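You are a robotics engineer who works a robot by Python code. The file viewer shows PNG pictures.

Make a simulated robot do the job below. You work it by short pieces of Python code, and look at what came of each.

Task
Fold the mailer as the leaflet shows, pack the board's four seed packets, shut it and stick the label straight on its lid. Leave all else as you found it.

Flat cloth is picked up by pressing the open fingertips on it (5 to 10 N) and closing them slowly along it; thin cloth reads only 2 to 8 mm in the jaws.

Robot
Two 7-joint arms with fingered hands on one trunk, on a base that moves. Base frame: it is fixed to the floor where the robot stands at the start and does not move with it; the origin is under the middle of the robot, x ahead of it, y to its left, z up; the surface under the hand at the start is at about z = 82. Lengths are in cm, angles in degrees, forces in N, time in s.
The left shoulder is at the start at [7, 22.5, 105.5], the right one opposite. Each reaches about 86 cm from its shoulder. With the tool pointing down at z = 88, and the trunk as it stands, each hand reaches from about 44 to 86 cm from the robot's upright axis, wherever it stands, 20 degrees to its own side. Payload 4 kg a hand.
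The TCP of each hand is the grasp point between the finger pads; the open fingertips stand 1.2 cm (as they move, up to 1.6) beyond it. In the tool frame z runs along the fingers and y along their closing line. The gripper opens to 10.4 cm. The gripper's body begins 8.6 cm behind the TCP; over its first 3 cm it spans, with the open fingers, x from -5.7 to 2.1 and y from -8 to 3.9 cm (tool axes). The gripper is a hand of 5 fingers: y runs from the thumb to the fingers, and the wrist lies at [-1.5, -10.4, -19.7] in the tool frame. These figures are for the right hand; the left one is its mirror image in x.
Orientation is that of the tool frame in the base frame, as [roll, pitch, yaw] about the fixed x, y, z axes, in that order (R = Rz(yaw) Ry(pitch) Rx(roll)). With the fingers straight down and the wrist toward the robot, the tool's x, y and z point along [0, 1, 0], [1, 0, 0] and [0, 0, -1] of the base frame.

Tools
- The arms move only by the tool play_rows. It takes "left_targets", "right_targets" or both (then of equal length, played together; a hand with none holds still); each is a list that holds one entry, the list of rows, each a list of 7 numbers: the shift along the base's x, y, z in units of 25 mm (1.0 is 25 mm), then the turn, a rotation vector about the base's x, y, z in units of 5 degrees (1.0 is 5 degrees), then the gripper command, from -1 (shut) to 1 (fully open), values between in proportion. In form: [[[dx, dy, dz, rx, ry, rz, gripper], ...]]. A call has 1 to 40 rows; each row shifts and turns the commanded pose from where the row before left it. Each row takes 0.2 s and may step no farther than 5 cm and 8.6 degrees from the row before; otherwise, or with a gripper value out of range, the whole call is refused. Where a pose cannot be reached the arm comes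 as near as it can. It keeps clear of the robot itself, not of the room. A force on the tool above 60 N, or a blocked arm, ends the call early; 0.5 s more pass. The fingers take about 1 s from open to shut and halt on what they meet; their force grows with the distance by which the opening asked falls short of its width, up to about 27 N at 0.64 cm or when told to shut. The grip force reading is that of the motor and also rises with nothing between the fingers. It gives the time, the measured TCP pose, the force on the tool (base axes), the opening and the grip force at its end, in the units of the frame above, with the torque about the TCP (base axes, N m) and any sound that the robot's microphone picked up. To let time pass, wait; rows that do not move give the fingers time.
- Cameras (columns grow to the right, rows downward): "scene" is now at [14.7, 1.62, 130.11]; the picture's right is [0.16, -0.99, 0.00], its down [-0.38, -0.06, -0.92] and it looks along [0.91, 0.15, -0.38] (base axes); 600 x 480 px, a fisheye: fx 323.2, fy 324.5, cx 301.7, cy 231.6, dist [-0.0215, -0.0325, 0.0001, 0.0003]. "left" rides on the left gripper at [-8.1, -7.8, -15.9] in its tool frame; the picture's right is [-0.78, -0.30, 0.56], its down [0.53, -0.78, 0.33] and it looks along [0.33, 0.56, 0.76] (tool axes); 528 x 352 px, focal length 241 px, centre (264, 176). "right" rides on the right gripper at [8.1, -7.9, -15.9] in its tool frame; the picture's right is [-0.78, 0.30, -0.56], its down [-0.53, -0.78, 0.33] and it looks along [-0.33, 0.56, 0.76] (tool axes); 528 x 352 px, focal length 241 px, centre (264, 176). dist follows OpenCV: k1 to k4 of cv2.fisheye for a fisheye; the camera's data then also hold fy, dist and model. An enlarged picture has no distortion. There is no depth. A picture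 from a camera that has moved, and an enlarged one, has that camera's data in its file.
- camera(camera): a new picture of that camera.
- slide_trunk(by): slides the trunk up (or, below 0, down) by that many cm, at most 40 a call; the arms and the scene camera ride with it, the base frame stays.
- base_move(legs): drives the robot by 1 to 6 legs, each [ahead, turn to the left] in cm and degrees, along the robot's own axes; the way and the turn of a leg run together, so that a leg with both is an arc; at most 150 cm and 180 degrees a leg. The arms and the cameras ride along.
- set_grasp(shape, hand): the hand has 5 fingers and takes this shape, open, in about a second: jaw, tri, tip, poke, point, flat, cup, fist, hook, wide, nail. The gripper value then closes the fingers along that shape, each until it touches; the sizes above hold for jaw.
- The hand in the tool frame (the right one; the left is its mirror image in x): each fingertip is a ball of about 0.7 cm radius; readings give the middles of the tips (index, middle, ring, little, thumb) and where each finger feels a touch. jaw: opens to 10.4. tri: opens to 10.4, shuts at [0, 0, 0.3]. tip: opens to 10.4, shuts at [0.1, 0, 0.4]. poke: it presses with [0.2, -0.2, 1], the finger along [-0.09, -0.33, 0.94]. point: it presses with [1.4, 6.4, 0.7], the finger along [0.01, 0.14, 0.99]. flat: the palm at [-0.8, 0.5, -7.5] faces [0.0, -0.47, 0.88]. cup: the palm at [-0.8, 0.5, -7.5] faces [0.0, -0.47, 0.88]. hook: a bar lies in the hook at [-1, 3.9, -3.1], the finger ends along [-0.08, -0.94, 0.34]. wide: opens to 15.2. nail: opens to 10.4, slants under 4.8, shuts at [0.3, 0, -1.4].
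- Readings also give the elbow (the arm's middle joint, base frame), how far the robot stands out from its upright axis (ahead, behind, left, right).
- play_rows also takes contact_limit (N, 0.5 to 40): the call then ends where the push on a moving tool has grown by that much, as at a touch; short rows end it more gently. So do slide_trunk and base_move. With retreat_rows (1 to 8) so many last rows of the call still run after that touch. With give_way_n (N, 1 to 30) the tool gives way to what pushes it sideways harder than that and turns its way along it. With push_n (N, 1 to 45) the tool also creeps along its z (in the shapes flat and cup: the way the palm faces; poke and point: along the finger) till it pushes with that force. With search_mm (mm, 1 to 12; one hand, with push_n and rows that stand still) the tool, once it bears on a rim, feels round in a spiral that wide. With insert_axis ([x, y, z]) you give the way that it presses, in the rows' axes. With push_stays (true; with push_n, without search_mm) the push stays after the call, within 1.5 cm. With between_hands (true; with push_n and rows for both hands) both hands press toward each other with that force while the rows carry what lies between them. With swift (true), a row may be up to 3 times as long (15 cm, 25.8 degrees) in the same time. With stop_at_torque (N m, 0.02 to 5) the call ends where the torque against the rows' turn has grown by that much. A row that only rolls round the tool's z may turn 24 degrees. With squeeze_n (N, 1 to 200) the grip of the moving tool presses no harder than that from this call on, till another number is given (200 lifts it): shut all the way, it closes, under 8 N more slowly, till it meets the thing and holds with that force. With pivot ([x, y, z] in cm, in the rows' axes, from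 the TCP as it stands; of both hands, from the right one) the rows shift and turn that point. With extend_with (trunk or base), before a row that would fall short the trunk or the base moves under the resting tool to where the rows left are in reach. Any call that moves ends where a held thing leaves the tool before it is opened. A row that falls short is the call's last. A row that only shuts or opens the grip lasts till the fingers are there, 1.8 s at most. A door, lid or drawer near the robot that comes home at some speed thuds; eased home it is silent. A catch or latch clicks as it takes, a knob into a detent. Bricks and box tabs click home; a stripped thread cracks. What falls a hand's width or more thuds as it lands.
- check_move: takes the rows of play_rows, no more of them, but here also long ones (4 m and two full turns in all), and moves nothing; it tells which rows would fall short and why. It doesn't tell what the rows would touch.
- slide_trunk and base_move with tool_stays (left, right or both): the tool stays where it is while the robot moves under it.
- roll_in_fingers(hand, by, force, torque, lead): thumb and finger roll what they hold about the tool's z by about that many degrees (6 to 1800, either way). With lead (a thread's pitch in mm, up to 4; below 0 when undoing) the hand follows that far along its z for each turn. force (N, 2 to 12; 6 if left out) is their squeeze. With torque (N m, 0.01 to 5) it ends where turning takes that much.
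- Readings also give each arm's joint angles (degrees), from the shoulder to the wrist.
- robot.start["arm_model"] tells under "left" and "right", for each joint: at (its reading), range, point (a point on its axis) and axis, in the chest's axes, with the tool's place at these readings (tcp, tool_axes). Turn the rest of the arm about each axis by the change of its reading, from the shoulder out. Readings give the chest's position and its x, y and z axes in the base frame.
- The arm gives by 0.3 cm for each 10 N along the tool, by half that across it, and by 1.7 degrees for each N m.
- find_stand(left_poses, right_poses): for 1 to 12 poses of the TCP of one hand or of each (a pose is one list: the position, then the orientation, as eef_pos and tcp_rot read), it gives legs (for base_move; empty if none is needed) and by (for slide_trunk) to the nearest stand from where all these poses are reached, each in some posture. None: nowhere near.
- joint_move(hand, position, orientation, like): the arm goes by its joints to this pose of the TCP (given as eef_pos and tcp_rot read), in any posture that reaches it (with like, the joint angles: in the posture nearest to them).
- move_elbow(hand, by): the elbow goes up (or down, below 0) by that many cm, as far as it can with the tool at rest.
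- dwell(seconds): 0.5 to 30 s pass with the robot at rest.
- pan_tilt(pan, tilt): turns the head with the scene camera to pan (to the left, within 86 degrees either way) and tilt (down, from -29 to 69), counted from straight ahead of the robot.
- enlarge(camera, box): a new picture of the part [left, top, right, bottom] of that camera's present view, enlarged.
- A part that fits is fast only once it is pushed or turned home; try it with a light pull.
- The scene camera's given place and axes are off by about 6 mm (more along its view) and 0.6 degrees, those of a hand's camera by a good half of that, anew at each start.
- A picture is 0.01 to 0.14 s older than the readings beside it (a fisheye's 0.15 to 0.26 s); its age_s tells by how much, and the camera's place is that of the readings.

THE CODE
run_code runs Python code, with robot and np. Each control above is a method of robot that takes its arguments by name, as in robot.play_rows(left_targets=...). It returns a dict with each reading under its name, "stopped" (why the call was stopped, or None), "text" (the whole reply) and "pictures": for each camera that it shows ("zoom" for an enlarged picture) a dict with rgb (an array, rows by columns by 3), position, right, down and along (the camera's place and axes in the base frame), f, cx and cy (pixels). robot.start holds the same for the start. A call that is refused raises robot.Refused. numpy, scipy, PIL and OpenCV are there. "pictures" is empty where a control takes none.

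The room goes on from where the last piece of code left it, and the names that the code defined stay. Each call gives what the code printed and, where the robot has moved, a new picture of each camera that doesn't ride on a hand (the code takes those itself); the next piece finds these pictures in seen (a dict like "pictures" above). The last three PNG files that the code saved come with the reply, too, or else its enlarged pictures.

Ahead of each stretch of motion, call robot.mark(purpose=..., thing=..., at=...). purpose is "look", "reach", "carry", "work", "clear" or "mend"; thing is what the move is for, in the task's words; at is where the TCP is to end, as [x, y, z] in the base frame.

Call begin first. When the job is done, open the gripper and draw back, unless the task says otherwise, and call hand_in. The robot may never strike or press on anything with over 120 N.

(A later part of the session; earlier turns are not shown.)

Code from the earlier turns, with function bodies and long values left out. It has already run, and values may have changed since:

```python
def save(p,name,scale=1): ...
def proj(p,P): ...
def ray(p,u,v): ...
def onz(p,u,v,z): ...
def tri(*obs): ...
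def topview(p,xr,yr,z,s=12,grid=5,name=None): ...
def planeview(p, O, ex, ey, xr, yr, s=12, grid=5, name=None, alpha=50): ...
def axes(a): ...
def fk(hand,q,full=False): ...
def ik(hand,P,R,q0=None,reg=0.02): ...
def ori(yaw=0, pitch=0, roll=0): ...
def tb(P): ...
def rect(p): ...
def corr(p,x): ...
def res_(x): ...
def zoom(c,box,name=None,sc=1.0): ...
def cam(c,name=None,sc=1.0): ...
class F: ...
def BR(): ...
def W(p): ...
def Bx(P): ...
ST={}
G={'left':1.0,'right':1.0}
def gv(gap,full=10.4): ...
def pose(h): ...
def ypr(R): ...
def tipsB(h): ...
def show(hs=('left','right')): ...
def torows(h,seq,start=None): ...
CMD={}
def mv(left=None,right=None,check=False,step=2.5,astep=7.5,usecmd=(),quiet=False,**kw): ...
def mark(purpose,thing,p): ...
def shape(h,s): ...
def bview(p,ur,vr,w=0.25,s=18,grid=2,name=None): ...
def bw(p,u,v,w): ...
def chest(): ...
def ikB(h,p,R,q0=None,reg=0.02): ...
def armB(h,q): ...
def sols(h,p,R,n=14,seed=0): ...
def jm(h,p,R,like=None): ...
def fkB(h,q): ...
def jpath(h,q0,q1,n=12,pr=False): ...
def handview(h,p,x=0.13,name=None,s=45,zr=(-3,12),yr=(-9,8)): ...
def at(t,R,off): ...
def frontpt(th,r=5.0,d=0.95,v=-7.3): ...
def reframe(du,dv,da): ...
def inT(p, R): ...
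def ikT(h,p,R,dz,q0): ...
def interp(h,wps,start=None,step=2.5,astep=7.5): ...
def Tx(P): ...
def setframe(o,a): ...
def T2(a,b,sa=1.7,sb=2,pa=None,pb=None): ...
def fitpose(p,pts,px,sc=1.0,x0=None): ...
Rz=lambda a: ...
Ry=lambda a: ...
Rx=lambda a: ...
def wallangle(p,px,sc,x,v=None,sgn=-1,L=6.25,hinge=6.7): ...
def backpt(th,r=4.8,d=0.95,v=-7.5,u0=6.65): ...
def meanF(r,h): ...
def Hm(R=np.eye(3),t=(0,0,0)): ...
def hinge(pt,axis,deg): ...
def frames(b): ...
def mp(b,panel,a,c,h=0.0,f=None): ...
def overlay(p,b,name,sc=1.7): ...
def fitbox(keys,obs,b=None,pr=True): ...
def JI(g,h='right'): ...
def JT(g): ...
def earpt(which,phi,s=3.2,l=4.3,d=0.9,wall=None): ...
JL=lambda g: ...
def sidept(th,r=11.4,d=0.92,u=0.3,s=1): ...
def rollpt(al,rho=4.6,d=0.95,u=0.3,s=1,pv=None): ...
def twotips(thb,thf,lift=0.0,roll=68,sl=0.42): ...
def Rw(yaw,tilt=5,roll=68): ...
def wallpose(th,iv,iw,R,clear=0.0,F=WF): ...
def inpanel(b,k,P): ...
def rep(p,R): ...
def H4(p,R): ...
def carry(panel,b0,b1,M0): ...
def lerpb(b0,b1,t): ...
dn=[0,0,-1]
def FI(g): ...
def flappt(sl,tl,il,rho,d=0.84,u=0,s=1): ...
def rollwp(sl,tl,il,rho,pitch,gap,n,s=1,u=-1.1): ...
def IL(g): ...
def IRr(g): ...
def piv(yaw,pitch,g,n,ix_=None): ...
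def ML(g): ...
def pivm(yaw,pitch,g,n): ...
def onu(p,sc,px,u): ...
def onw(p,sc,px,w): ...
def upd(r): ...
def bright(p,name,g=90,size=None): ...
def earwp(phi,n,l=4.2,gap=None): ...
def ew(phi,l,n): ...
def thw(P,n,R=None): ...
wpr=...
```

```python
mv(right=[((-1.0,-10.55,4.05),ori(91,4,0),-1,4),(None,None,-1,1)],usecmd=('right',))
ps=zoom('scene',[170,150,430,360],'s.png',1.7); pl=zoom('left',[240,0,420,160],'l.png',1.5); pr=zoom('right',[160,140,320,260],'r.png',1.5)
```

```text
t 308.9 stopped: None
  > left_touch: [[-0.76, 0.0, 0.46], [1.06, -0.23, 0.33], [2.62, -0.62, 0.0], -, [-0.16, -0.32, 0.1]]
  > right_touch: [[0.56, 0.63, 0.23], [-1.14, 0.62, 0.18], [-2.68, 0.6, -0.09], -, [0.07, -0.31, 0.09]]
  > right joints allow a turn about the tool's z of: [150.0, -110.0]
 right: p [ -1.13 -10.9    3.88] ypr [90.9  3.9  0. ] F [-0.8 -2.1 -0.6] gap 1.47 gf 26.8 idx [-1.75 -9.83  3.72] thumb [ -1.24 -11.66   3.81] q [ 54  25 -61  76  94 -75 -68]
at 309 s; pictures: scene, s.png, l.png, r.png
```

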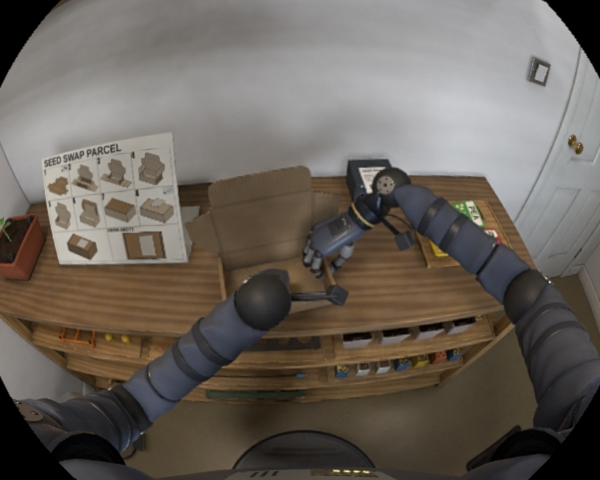

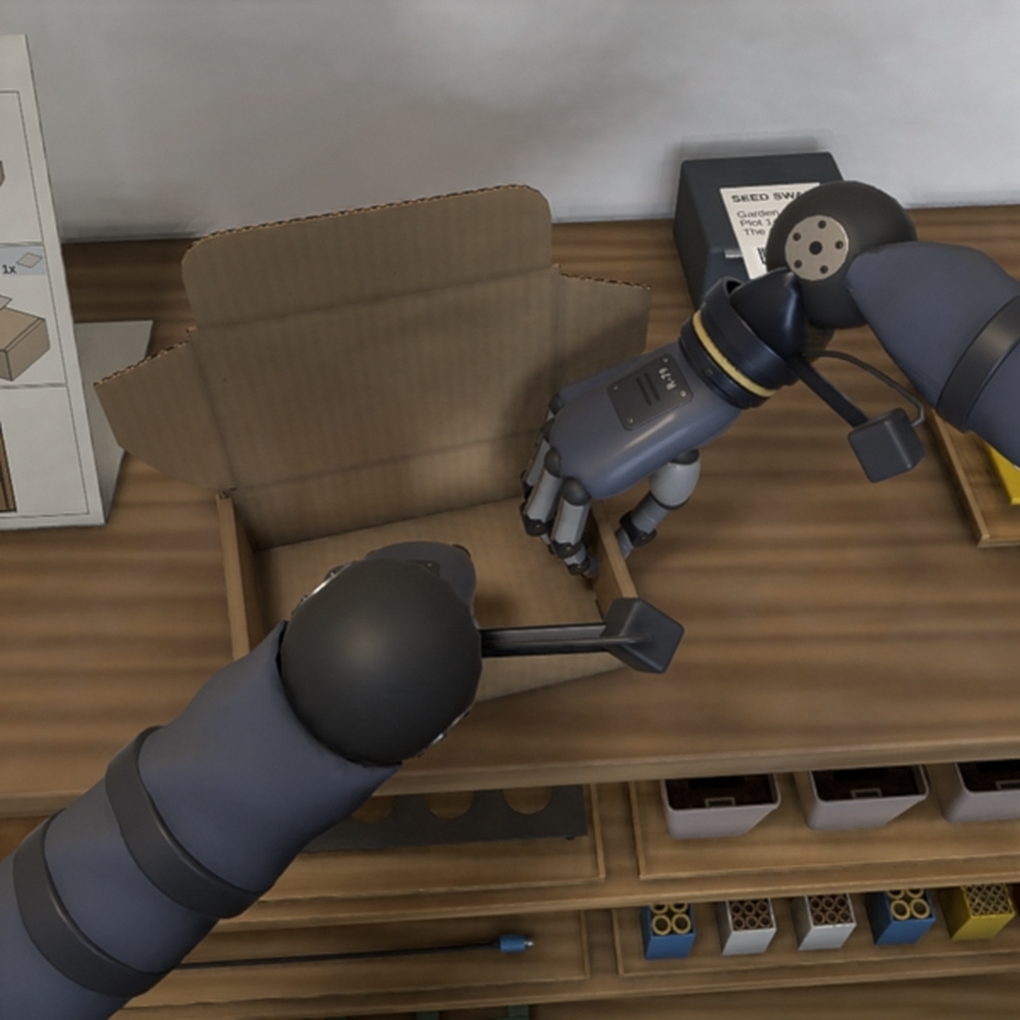

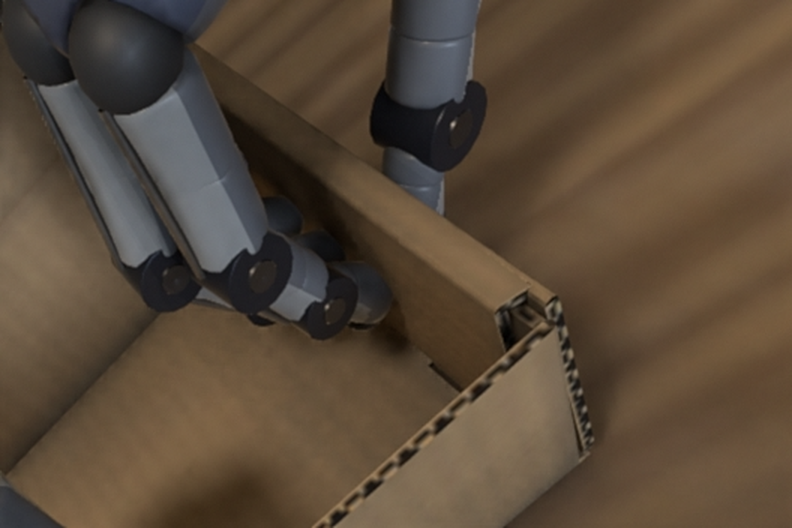

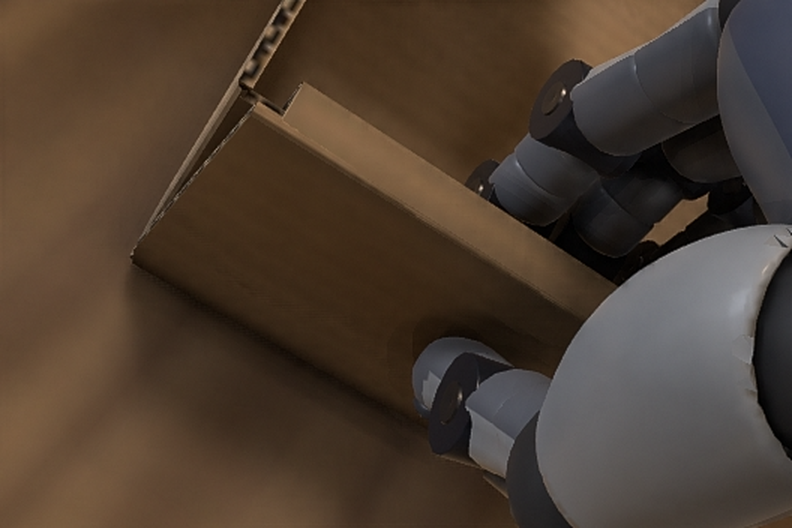

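```python
mv(right=[((-1.05,-10.6,3.45),ori(91,-13,0),-1,4),(None,None,-1,1)],usecmd=('right',))
ps=zoom('scene',[170,150,430,360],'s.png',1.7); pl=zoom('left',[290,60,410,160],'l.png',1.5); pr=zoom('right',[160,140,320,260],'r.png',1.5)
```

```text
t 310.2 stopped: None
  > left_touch: [[-0.76, 0.13, 0.47], [1.1, -0.17, 0.27], [2.65, -0.46, -0.11], -, [-0.15, -0.26, 0.16]]
  > right_touch: [[0.55, 0.51, 0.18], [-1.17, 0.48, 0.26], [-2.68, 0.42, -0.01], -, [0.03, -0.5, -0.05]]
  > right joints allow a turn about the tool's z of: [110.0, -120.0]
 right: p [ -0.98 -10.73   3.77] ypr [ 90.9 -12.5  -0.2] F [ 3.  -0.3  2.9] gap 1.25 gf 27.6 idx [-1.59 -9.9   3.32] thumb [ -0.99 -11.63   3.86] q [ 61  22 -70  79  82 -78 -56]
at 310 s; pictures: scene, s.png, l.png, r.png
```

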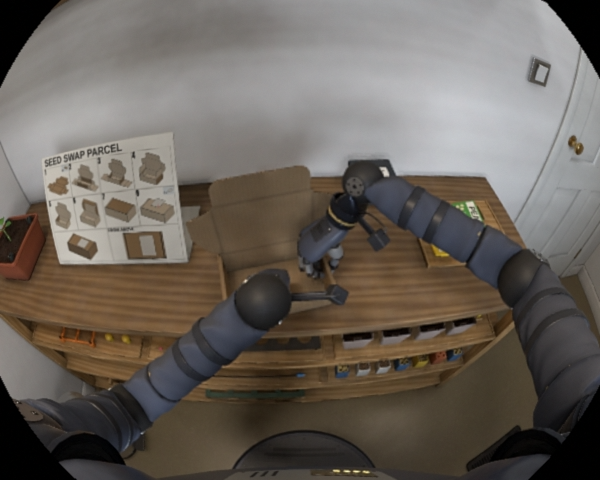

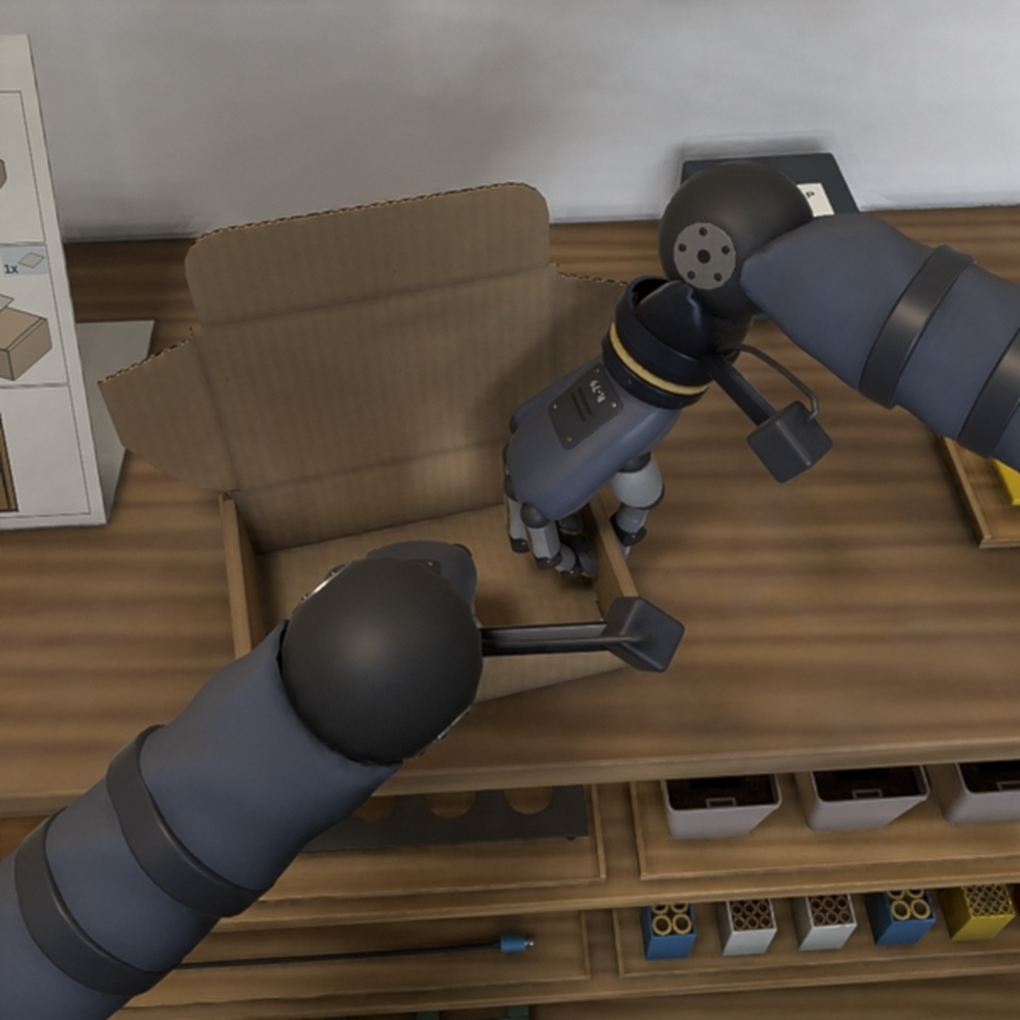

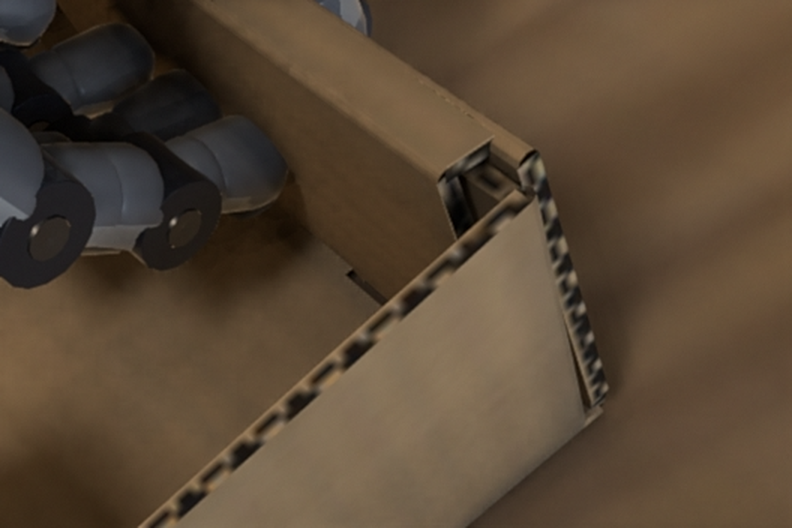

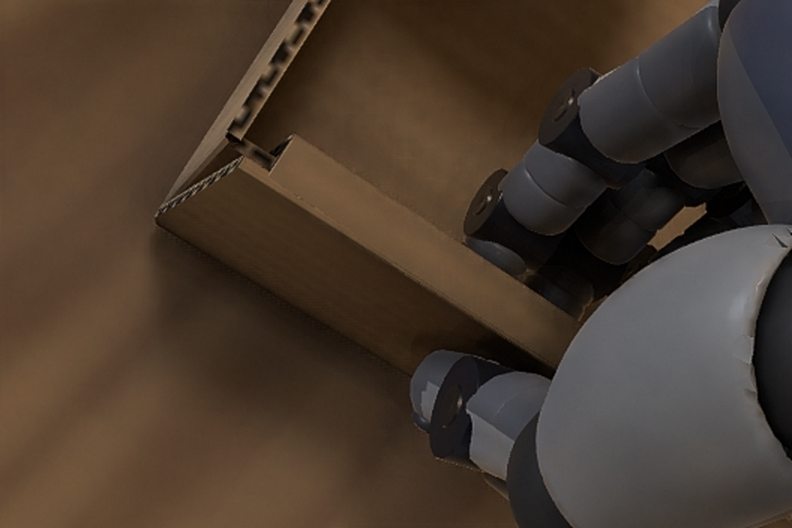

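```python
for nm,a,c in [('inner',(440,177),(297,135)),('outer',(491,141),(272,174)),('wallcorner',(535,153),(243,157)),('front top',(528,196),(230,134))]:
    X,e=tri((pl,a[0]/1.5,a[1]/1.5),(pr,c[0]/1.5,c[1]/1.5)); print(nm,np.round(Bx(X),2),np.round(e,2))
z=zoom('left',[335,75,395,135],'z.png',1.7)
z2=zoom('right',[185,150,245,200],'z2.png',1.7)
print(ST['last']['text'])
```

```text
inner [ -6.21 -10.31   6.4 ] [0.03 0.03]
outer [ -6.19 -10.95   6.23] [0.03 0.03]
wallcorner [ -6.72 -11.03   6.35] [0.07 0.07]
front top [ -6.97 -10.75   6.14] [0.02 0.02]
t: 310.2
left_eef_pos: [51.64, 28.98, 84.41]
left_tcp_rot: [-176.7, 0.4, 72.8]
left_ft_force: [0.7, 0.9, 16.1]
left_torque: [0.0, -0.03, 0.02]
left_finger_gap: 0.0
left_grip_force: 27.0
left_shape: jaw
left_fingertips: [[-0.71, 0.47, 0.4], [1.18, 0.34, 0.19], [2.75, -0.03, -0.14], [4.28, 0.29, -1.12], [-0.16, -0.78, 0.23]]
left_touch: [[-0.76, 0.13, 0.47], [1.1, -0.17, 0.27], [2.65, -0.46, -0.11], -, [-0.15, -0.26, 0.16]]
left_joint angles: [19.3, 14.3, -48.1, 117.6, -3.0, -99.2, 53.4]
left_elbow: [37.58, 61.13, 91.29]
right_eef_pos: [55.77, 17.64, 85.77]
right_tcp_rot: [-167.5, 0.2, 173.7]
right_ft_force: [2.9, -0.7, 2.9]
right_torque: [0.07, 0.0, -0.02]
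right_finger_gap: 1.25
right_grip_force: 27.6
right_shape: jaw
right_fingertips: [[0.6, 0.92, 0.25], [-1.12, 1.03, 0.06], [-2.69, 1.01, -0.12], [-4.21, 1.25, -1.16], [0.03, -0.9, 0.11]]
right_touch: [[0.55, 0.51, 0.18], [-1.17, 0.48, 0.26], [-2.68, 0.42, -0.01], -, [0.03, -0.5, -0.05]]
right_joint angles: [60.8, 21.6, -70.3, 79.0, 82.0, -77.6, -55.5]
right_elbow: [29.12, -2.43, 106.94]
right joints allow a turn about the tool's z of: [110.0, -120.0]
trunk travel left (down, up): [-71.1, 22.9]
robot x, y, heading: [9.11, 41.31, -21.8]
stands out: [60.6, 27.0, 36.3, 40.7]
chest position: [8.99, 41.19, 121.65]
chest axes: [[0.927, -0.3752, 0.0013], [0.3752, 0.927, 0.0002], [-0.0013, 0.0003, 1.0]]
head pan, tilt: [0.1, 48.0]
at 310 s; pictures: z.png, z2.png
```

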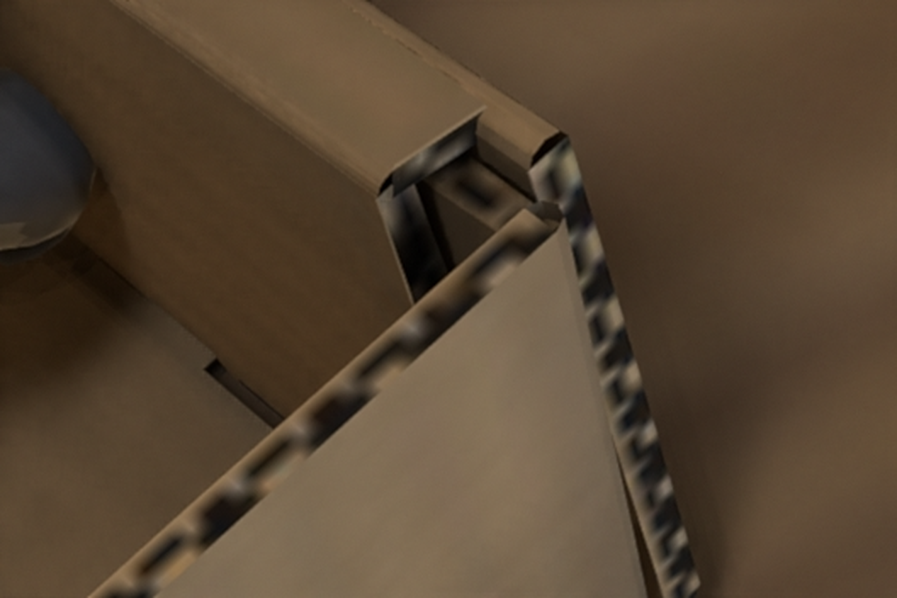

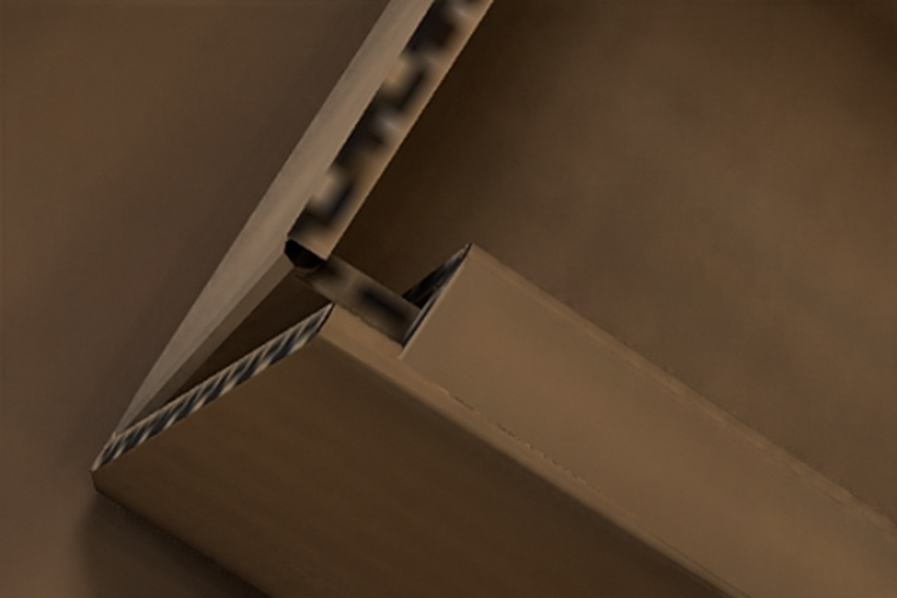

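```python
PKL=np.array([-0.25,0.02,0.35]); RP=ori(18,21,-34)
print('finger dir',np.round(RP@[0.09,-0.33,0.94],2))
pk=at((-5.2,-10.5,7.1),RP,PKL); print(pk)
pL,RL=pose('left')
pM=pk+[-2.5,4.5,4.0]
wpl=[(pL+[0,0,0.1],RL,-1,1),(pL+[-0.1,0,0.3],RL,gv(3.4),2),(pL+[-0.2,0,6.6],ori(-6,0,-4),gv(3.4),3),(pM,RP,gv(1.0),6)]
pr1,Rr1=CMD['right']
wpr=[(pr1+[0,0,-0.3],Rr1,-1,1)]
mv(left=wpl+[(pk+[0,0,1.2],RP,gv(1),3),(pk+[0,0,-1],RP,gv(1),1)],right=wpr,usecmd=('right',),check=True)
for c,h,p,R in (('L','left',pk,RP),('R','right',*pose('right'))):
    sx=-1 if h=='left' else 1
    print(c,'cam',np.round(p+R@[8.1*sx,-7.9,-15.9],1),'wrist',np.round(p+R@[-1.5*sx,-10.4,-19.7],1),'knuckle',np.round(p+R@[0.8*sx,3.2,-8.6],1))
```

```text
finger dir [ 0.18 -0.45 -0.88]
[ -5.45631875 -10.17745066   7.2251504 ]
16 rows: every row is in reach
left fingertips at the last pose, as now bent (base frame): [[52.0, 18.3, 87.5], [51.4, 19.9, 86.5], [50.8, 21.2, 85.9], [50.2, 23.0, 85.9], [50.7, 18.4, 87.0]]
right fingertips at the last pose, as now bent (base frame): [[55.2, 18.6, 84.8], [56.9, 18.6, 84.9], [58.5, 18.4, 85.1], [60.0, 18.7, 86.1], [55.6, 16.8, 85.3]]
L cam [-17.9 -14.2  21.7] wrist [-24.3  -6.4  18.5] knuckle [-6.9 -6.  15.3]
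R cam [ -9.1 -15.1  21. ] wrist [  0.5 -16.6  25.3] knuckle [-1.9 -5.8 11.5]
at 310 s; pictures: scene
```

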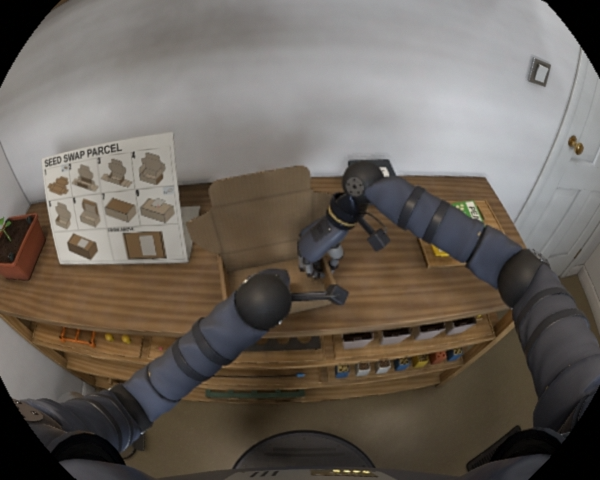

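```python
mark('reach','top of the right double wall',pM)
mv(left=wpl,right=wpr,usecmd=('right',))
shape('left','poke'); show()
ps=zoom('scene',[170,150,430,360],'s.png',1.7); pl=cam('left','l.png',2); pr=zoom('right',[160,140,320,260],'r.png',1.5)
```

```text
t 313.6 stopped: None
  > right_touch: [[0.57, 0.54, 0.13], [-1.09, 0.5, 0.11], [-2.69, 0.31, -0.06], -, [0.13, -0.53, -0.06]]
  > left joints allow a turn about the tool's z of: [180.0, -20.0]
  > right joints allow a turn about the tool's z of: [100.0, -120.0]
 left: p [-8.18 -5.48 10.25] ypr [ 18.   20.7 -33.5] F [-0.2  0.8  0.6] gap 0.88 gf 0.0 idx [-6.82 -5.54 10.7 ] thumb [-9.15 -6.27  9.61] q [ 10   4 -61 120 -50 -97  96]
 right: p [ -0.92 -10.63   3.62] ypr [ 90.9 -12.5  -0.2] F [-0.  -1.2  9.3] gap 1.24 gf 27.1 idx [-1.53 -9.8   3.17] thumb [ -1.02 -11.57   3.83] q [ 61  22 -70  79  82 -78 -55]
t 315.2 stopped: None
  > right_touch: [[0.6, 0.51, 0.2], [-1.01, 0.51, 0.21], [-2.8, 0.42, -0.08], -, [0.11, -0.47, 0.04]]
 left: p [-8.16 -5.48 10.27] ypr [ 18.1  20.6 -33.5] F [-0.9 -0.2  0.2] gap 0.02 gf 0.0 idx [-7.63 -5.68 10.19] thumb [-9.77 -4.89 13.83] q [ 10   4 -61 120 -50 -97  96]
 right: p [ -0.92 -10.63   3.64] ypr [ 90.9 -12.6  -0.2] F [-0.  -2.1  9.6] gap 1.11 gf 27.8 idx [-1.53 -9.8   3.19] thumb [ -1.01 -11.68   3.67] q [ 61  22 -70  79  82 -78 -55]
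at 315 s; pictures: scene, s.png, l.png, r.png
```

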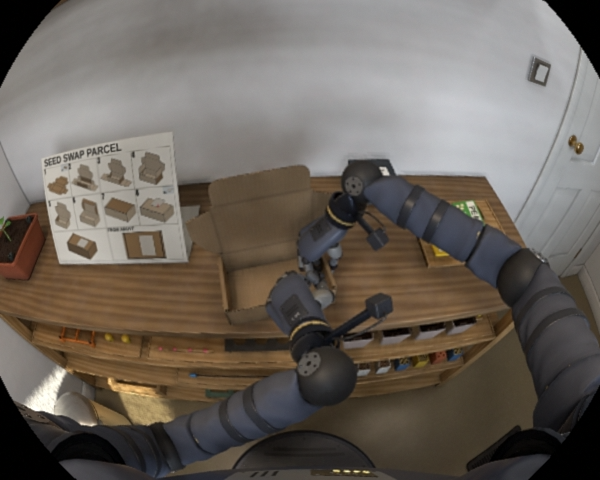

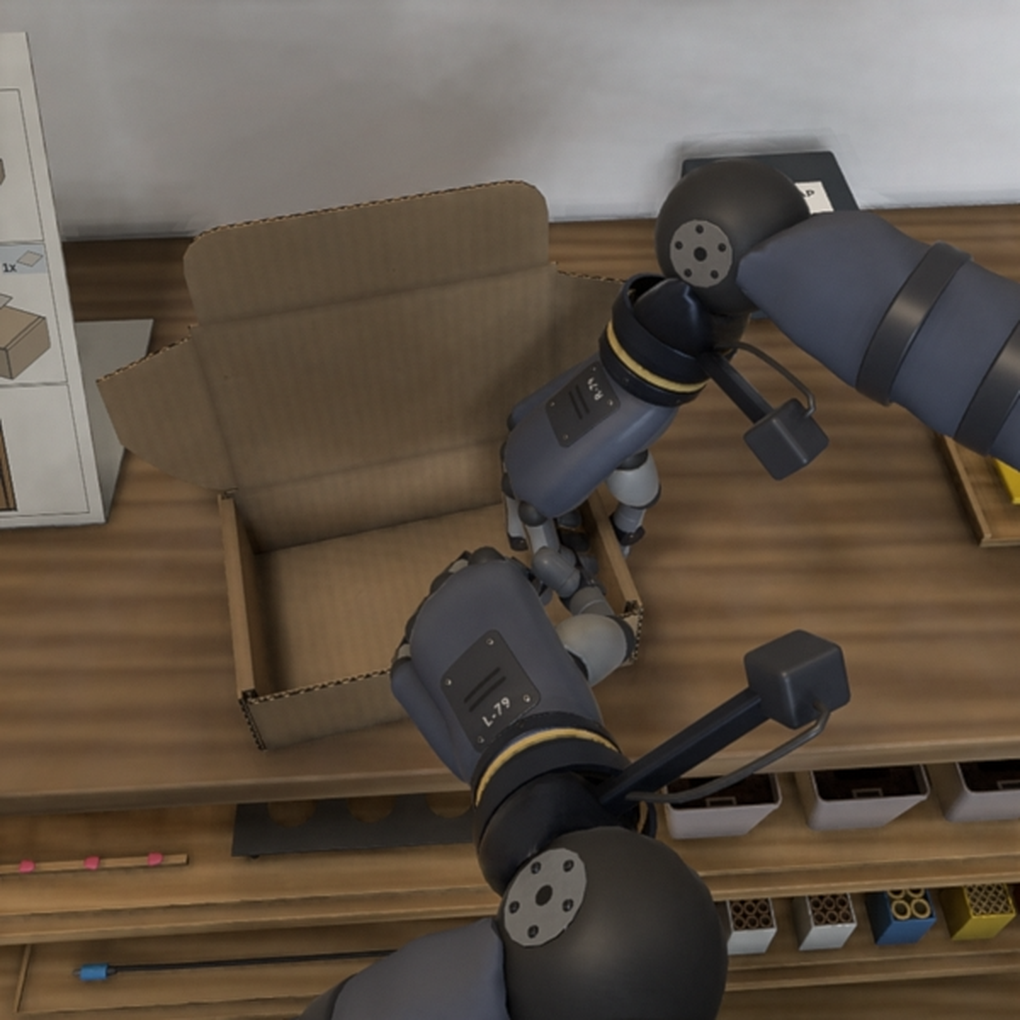

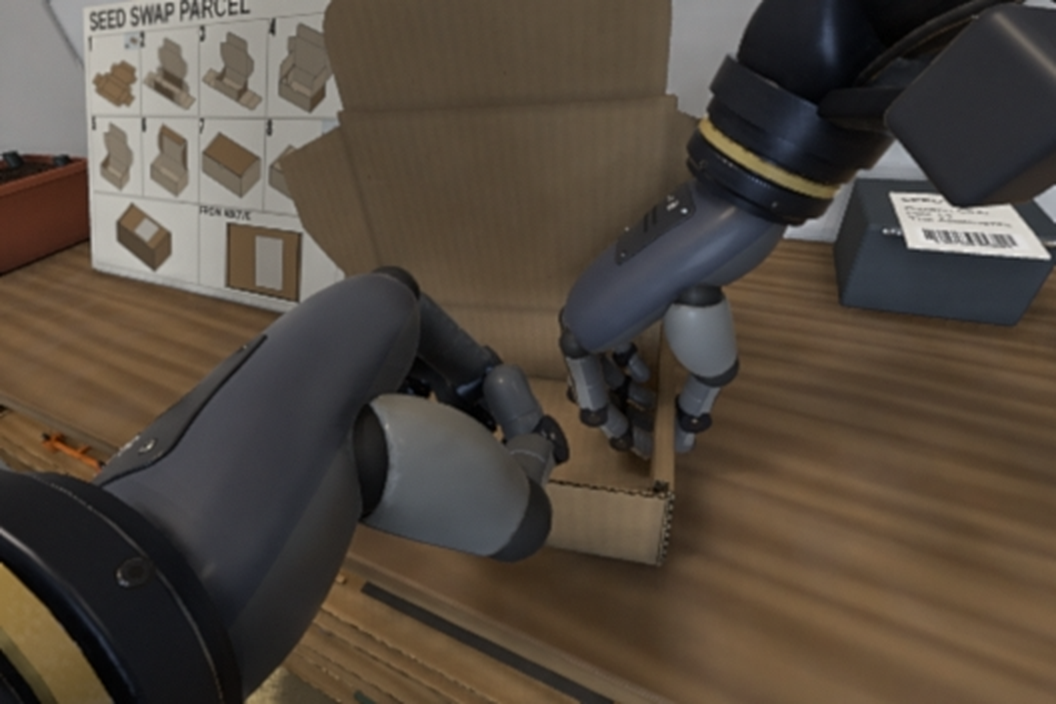

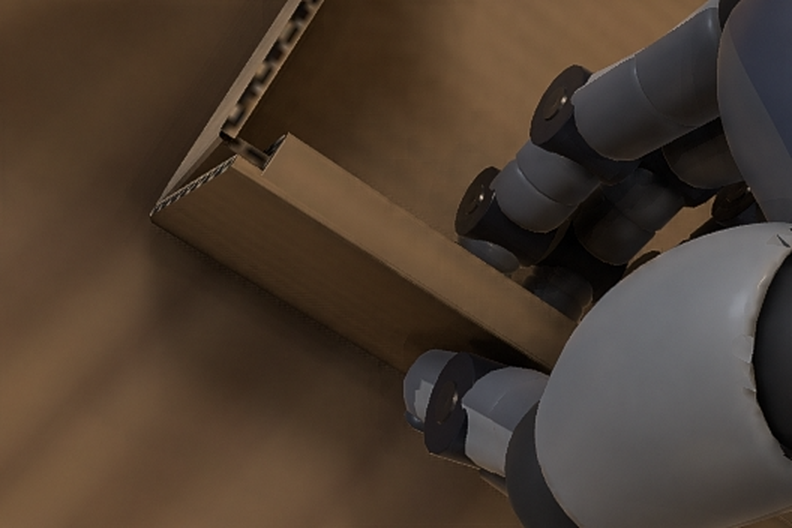

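```python
z=zoom('left',[305,210,365,260],'z.png',1.7); print(z['rgb'].shape, np.round(ST['left']['tips'],2))
```

```text
(352, 528, 3) [[-0.25  0.33  0.4 ]
 [ 0.87 -0.37 -4.16]
 [ 2.44 -0.7  -4.95]
 [ 3.79 -0.91 -5.72]
 [-1.08  0.   -3.8 ]]
at 315 s; pictures: z.png
```

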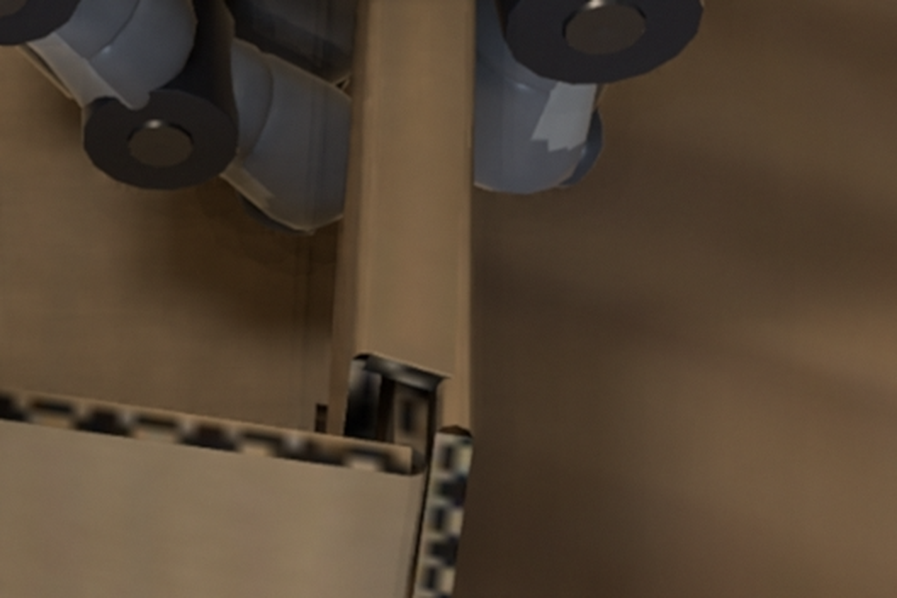

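```python
for nm,a,c in [('inner',(364,353),(289,134)),('outer',(449,377),(264,171)),('wallcorner',(458,428),(237,155))]:
    X,e=tri((z,a[0]/1.7,a[1]/1.7),(pr,c[0]/1.5,c[1]/1.5)); print(nm,np.round(Bx(X),2),np.round(e,2))
RPm=RP
pk=at((-5.0,-10.42,7.15),RP,PKL)
wpl=[(pk+[-0.3,0.6,1.3],RP,1,3),(pk+[0,0,0.15],RP,1,2)]
mv(left=wpl+[(pk+[0,0,-1],RP,1,1)],check=True); print(G)
```

```text
inner [ -6.22 -10.28   6.48] [0.07 0.07]
outer [ -6.23 -10.9    6.34] [0.07 0.07]
wallcorner [ -6.69 -10.95   6.38] [0.05 0.05]
6 rows: every row is in reach
left fingertips at the last pose, as now bent (base frame): [[52.1, 18.5, 88.2], [49.3, 21.2, 90.9], [48.4, 22.7, 90.5], [47.7, 24.0, 90.3], [50.1, 19.5, 91.9]]
{'left': 1.0, 'right': -1.0}
at 315 s; pictures: scene
```

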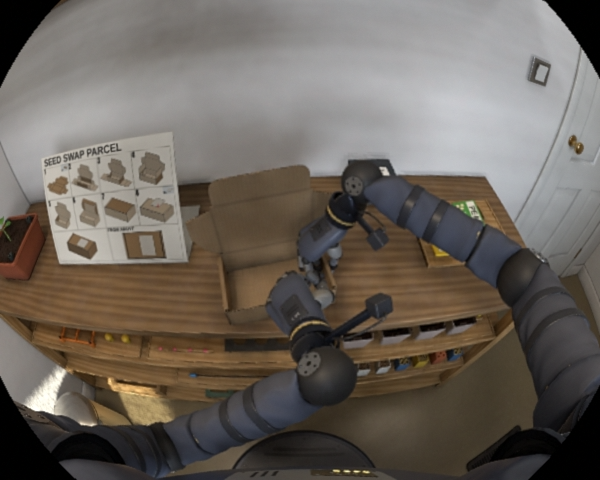

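```python
mark('work','top of the right double wall',pk)
pr1,Rr1=CMD['right']
mv(left=wpl,right=[(pr1+[0,0,0.1],Rr1,-1,5)],usecmd=('right',),squeeze_n=13)
pl=cam('left','l.png',2); pr=zoom('right',[160,120,320,240],'r.png',1.5)
```

```text
SOUND>> heard: click, click
t 316.7 stopped: None
  > left_touch: [[0.14, 0.01, 0.93], -, -, -, -]
  > right_touch: [[0.63, 0.53, 0.25], [-1.07, 0.49, 0.3], [-2.83, 0.43, 0.18], -, [0.06, -0.5, 0.07]]
  > left joints allow a turn about the tool's z of: [180.0, -10.0]
  > right joints allow a turn about the tool's z of: [90.0, -120.0]
  > heard: click, click
 left: p [ -5.18 -10.17   7.44] ypr [ 17.9  21.2 -33.8] F [0.1 0.3 0.9] gap 0.02 gf 0.1 idx [ -5.02 -10.58   7.34] thumb [-7.33 -9.24 10.88] q [ 14  -1 -60 107 -49 -91 102]
 right: p [ -0.91 -10.62   3.6 ] ypr [ 90.9 -12.7   0. ] F [0.4 0.1 8.6] gap 1.32 gf 13.2 idx [-1.57 -9.65  3.15] thumb [ -1.02 -11.74   3.7 ] q [ 61  22 -70  79  82 -78 -55]
at 317 s; pictures: scene, l.png, r.png
```

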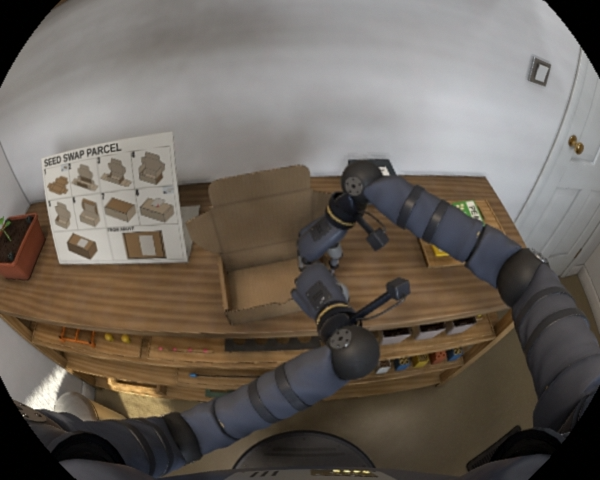

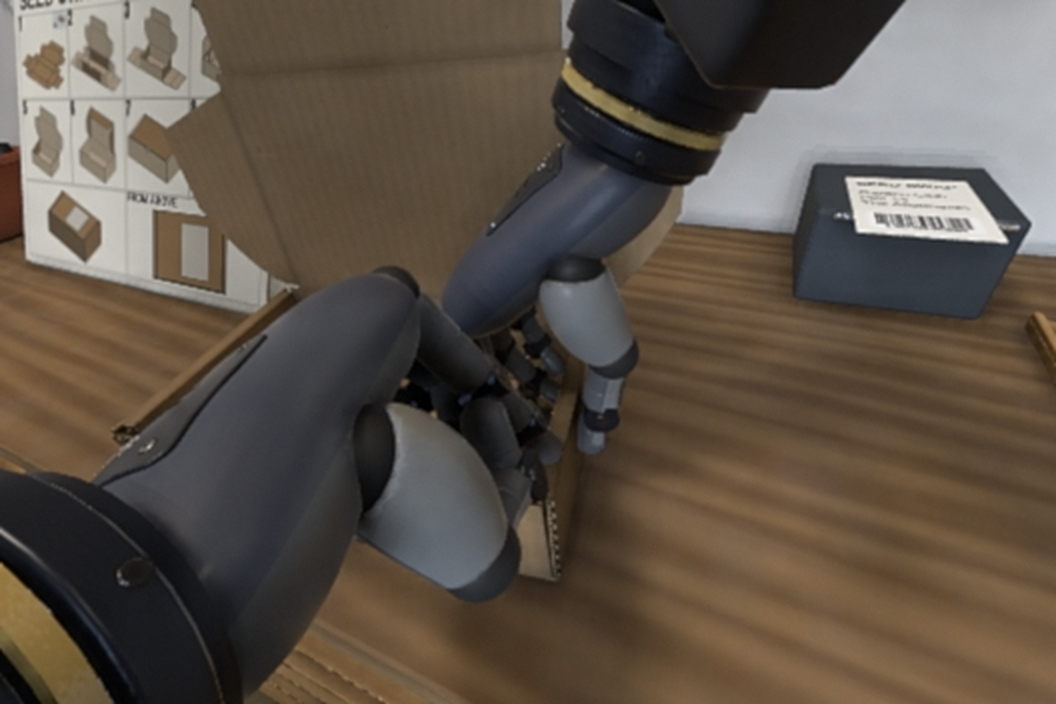

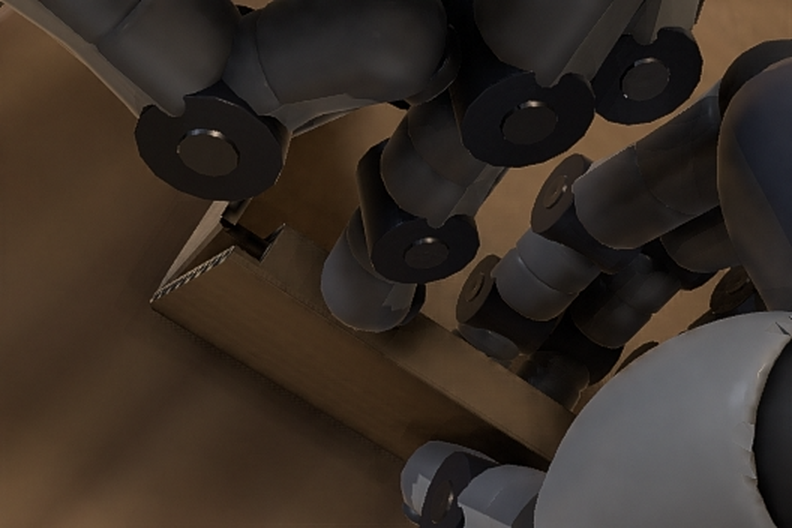

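```python
mv(left=[(None,None,1,4)],push_n=18,insert_axis=dn)
pl=cam('left','l.png',2); pr=zoom('right',[160,120,320,240],'r.png',1.5)
zs=zoom('scene',[212,265,272,335],'z.png',1.7)
```

```text
t 318.0 stopped: None
  > left_mean force: [-1.03, 1.39, 12.6]
  > left_touch: [[0.0, 0.31, 0.97], -, -, -, -]
  > right_mean force: [1.26, -0.75, 6.78]
  > right_touch: [[0.42, 0.52, 0.32], [-1.02, 0.49, 0.43], [-2.7, 0.43, 0.05], -, [-0.02, -0.55, 0.13]]
  > left joints allow a turn about the tool's z of: [180.0, -10.0]
 left: p [ -5.24 -10.04   7.17] ypr [ 17.4  21.9 -34.8] F [-2.   1.9 16.4] gap 0.02 gf 0.1 idx [ -4.86 -10.21   7.13] thumb [-7.44 -9.07 10.56] q [ 14  -1 -60 106 -50 -90 103]
at 318 s; pictures: scene, l.png, r.png, z.png
```

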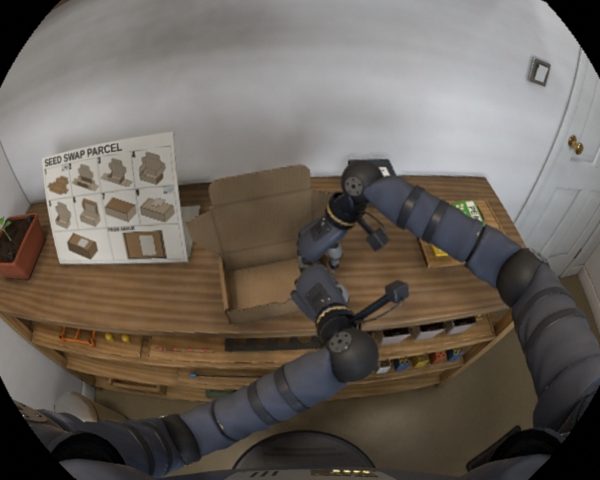

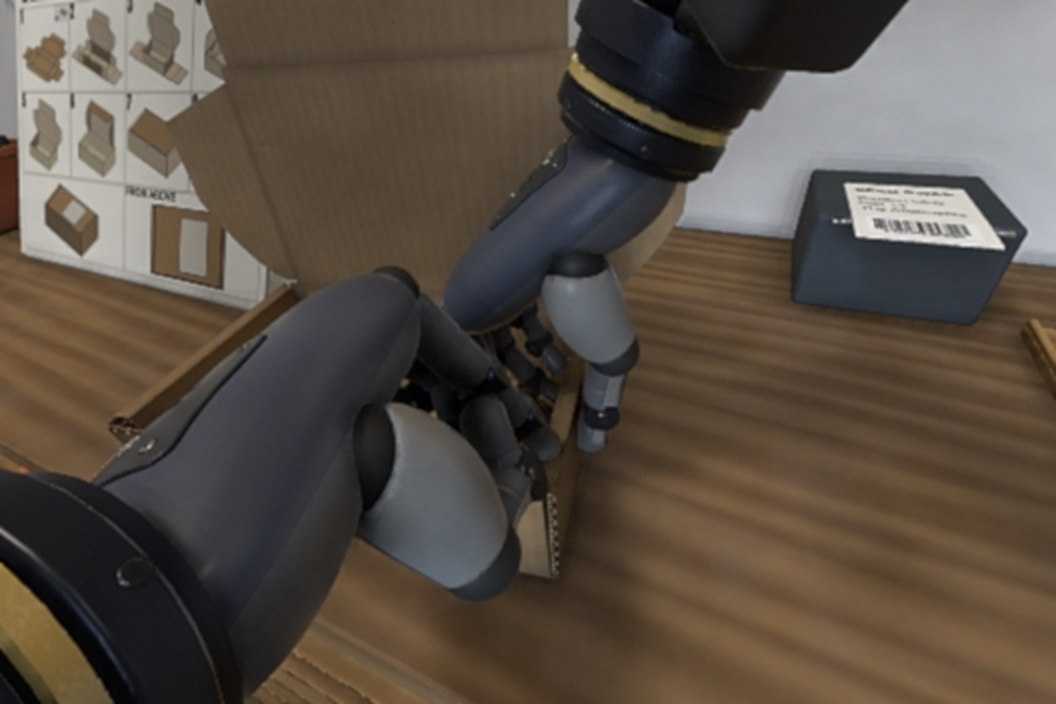

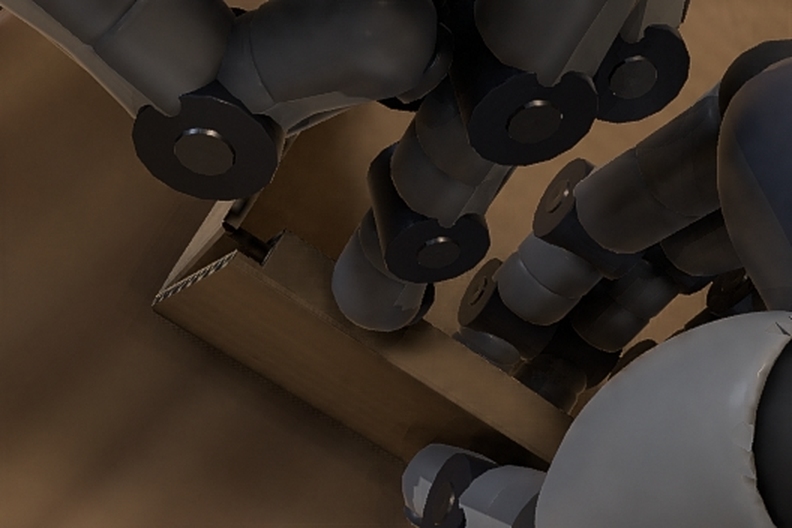

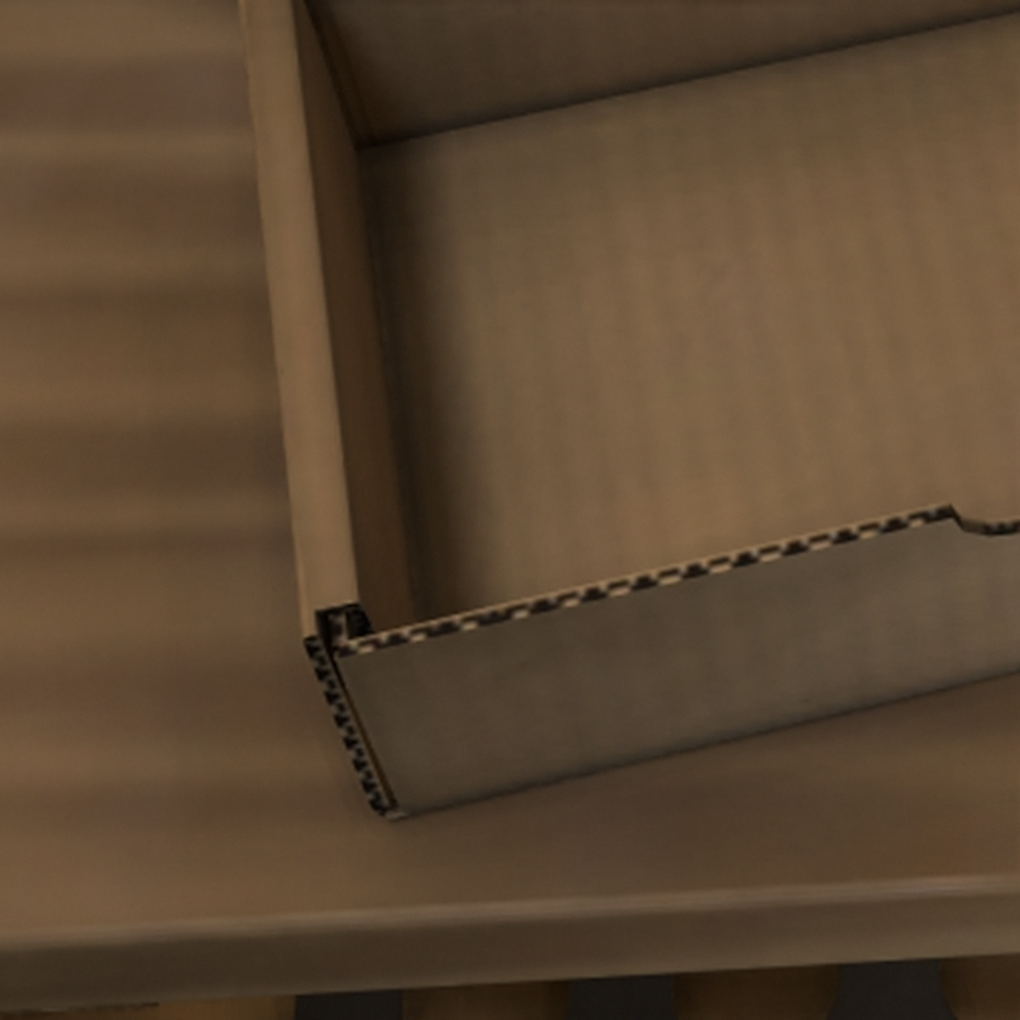

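```python
zl=zoom('scene',[35,120,215,290],'z.png',1.7)
ps=zoom('scene',[170,150,430,360],'s.png',1.7)
```

```text
at 318 s; pictures: z.png, s.png
```

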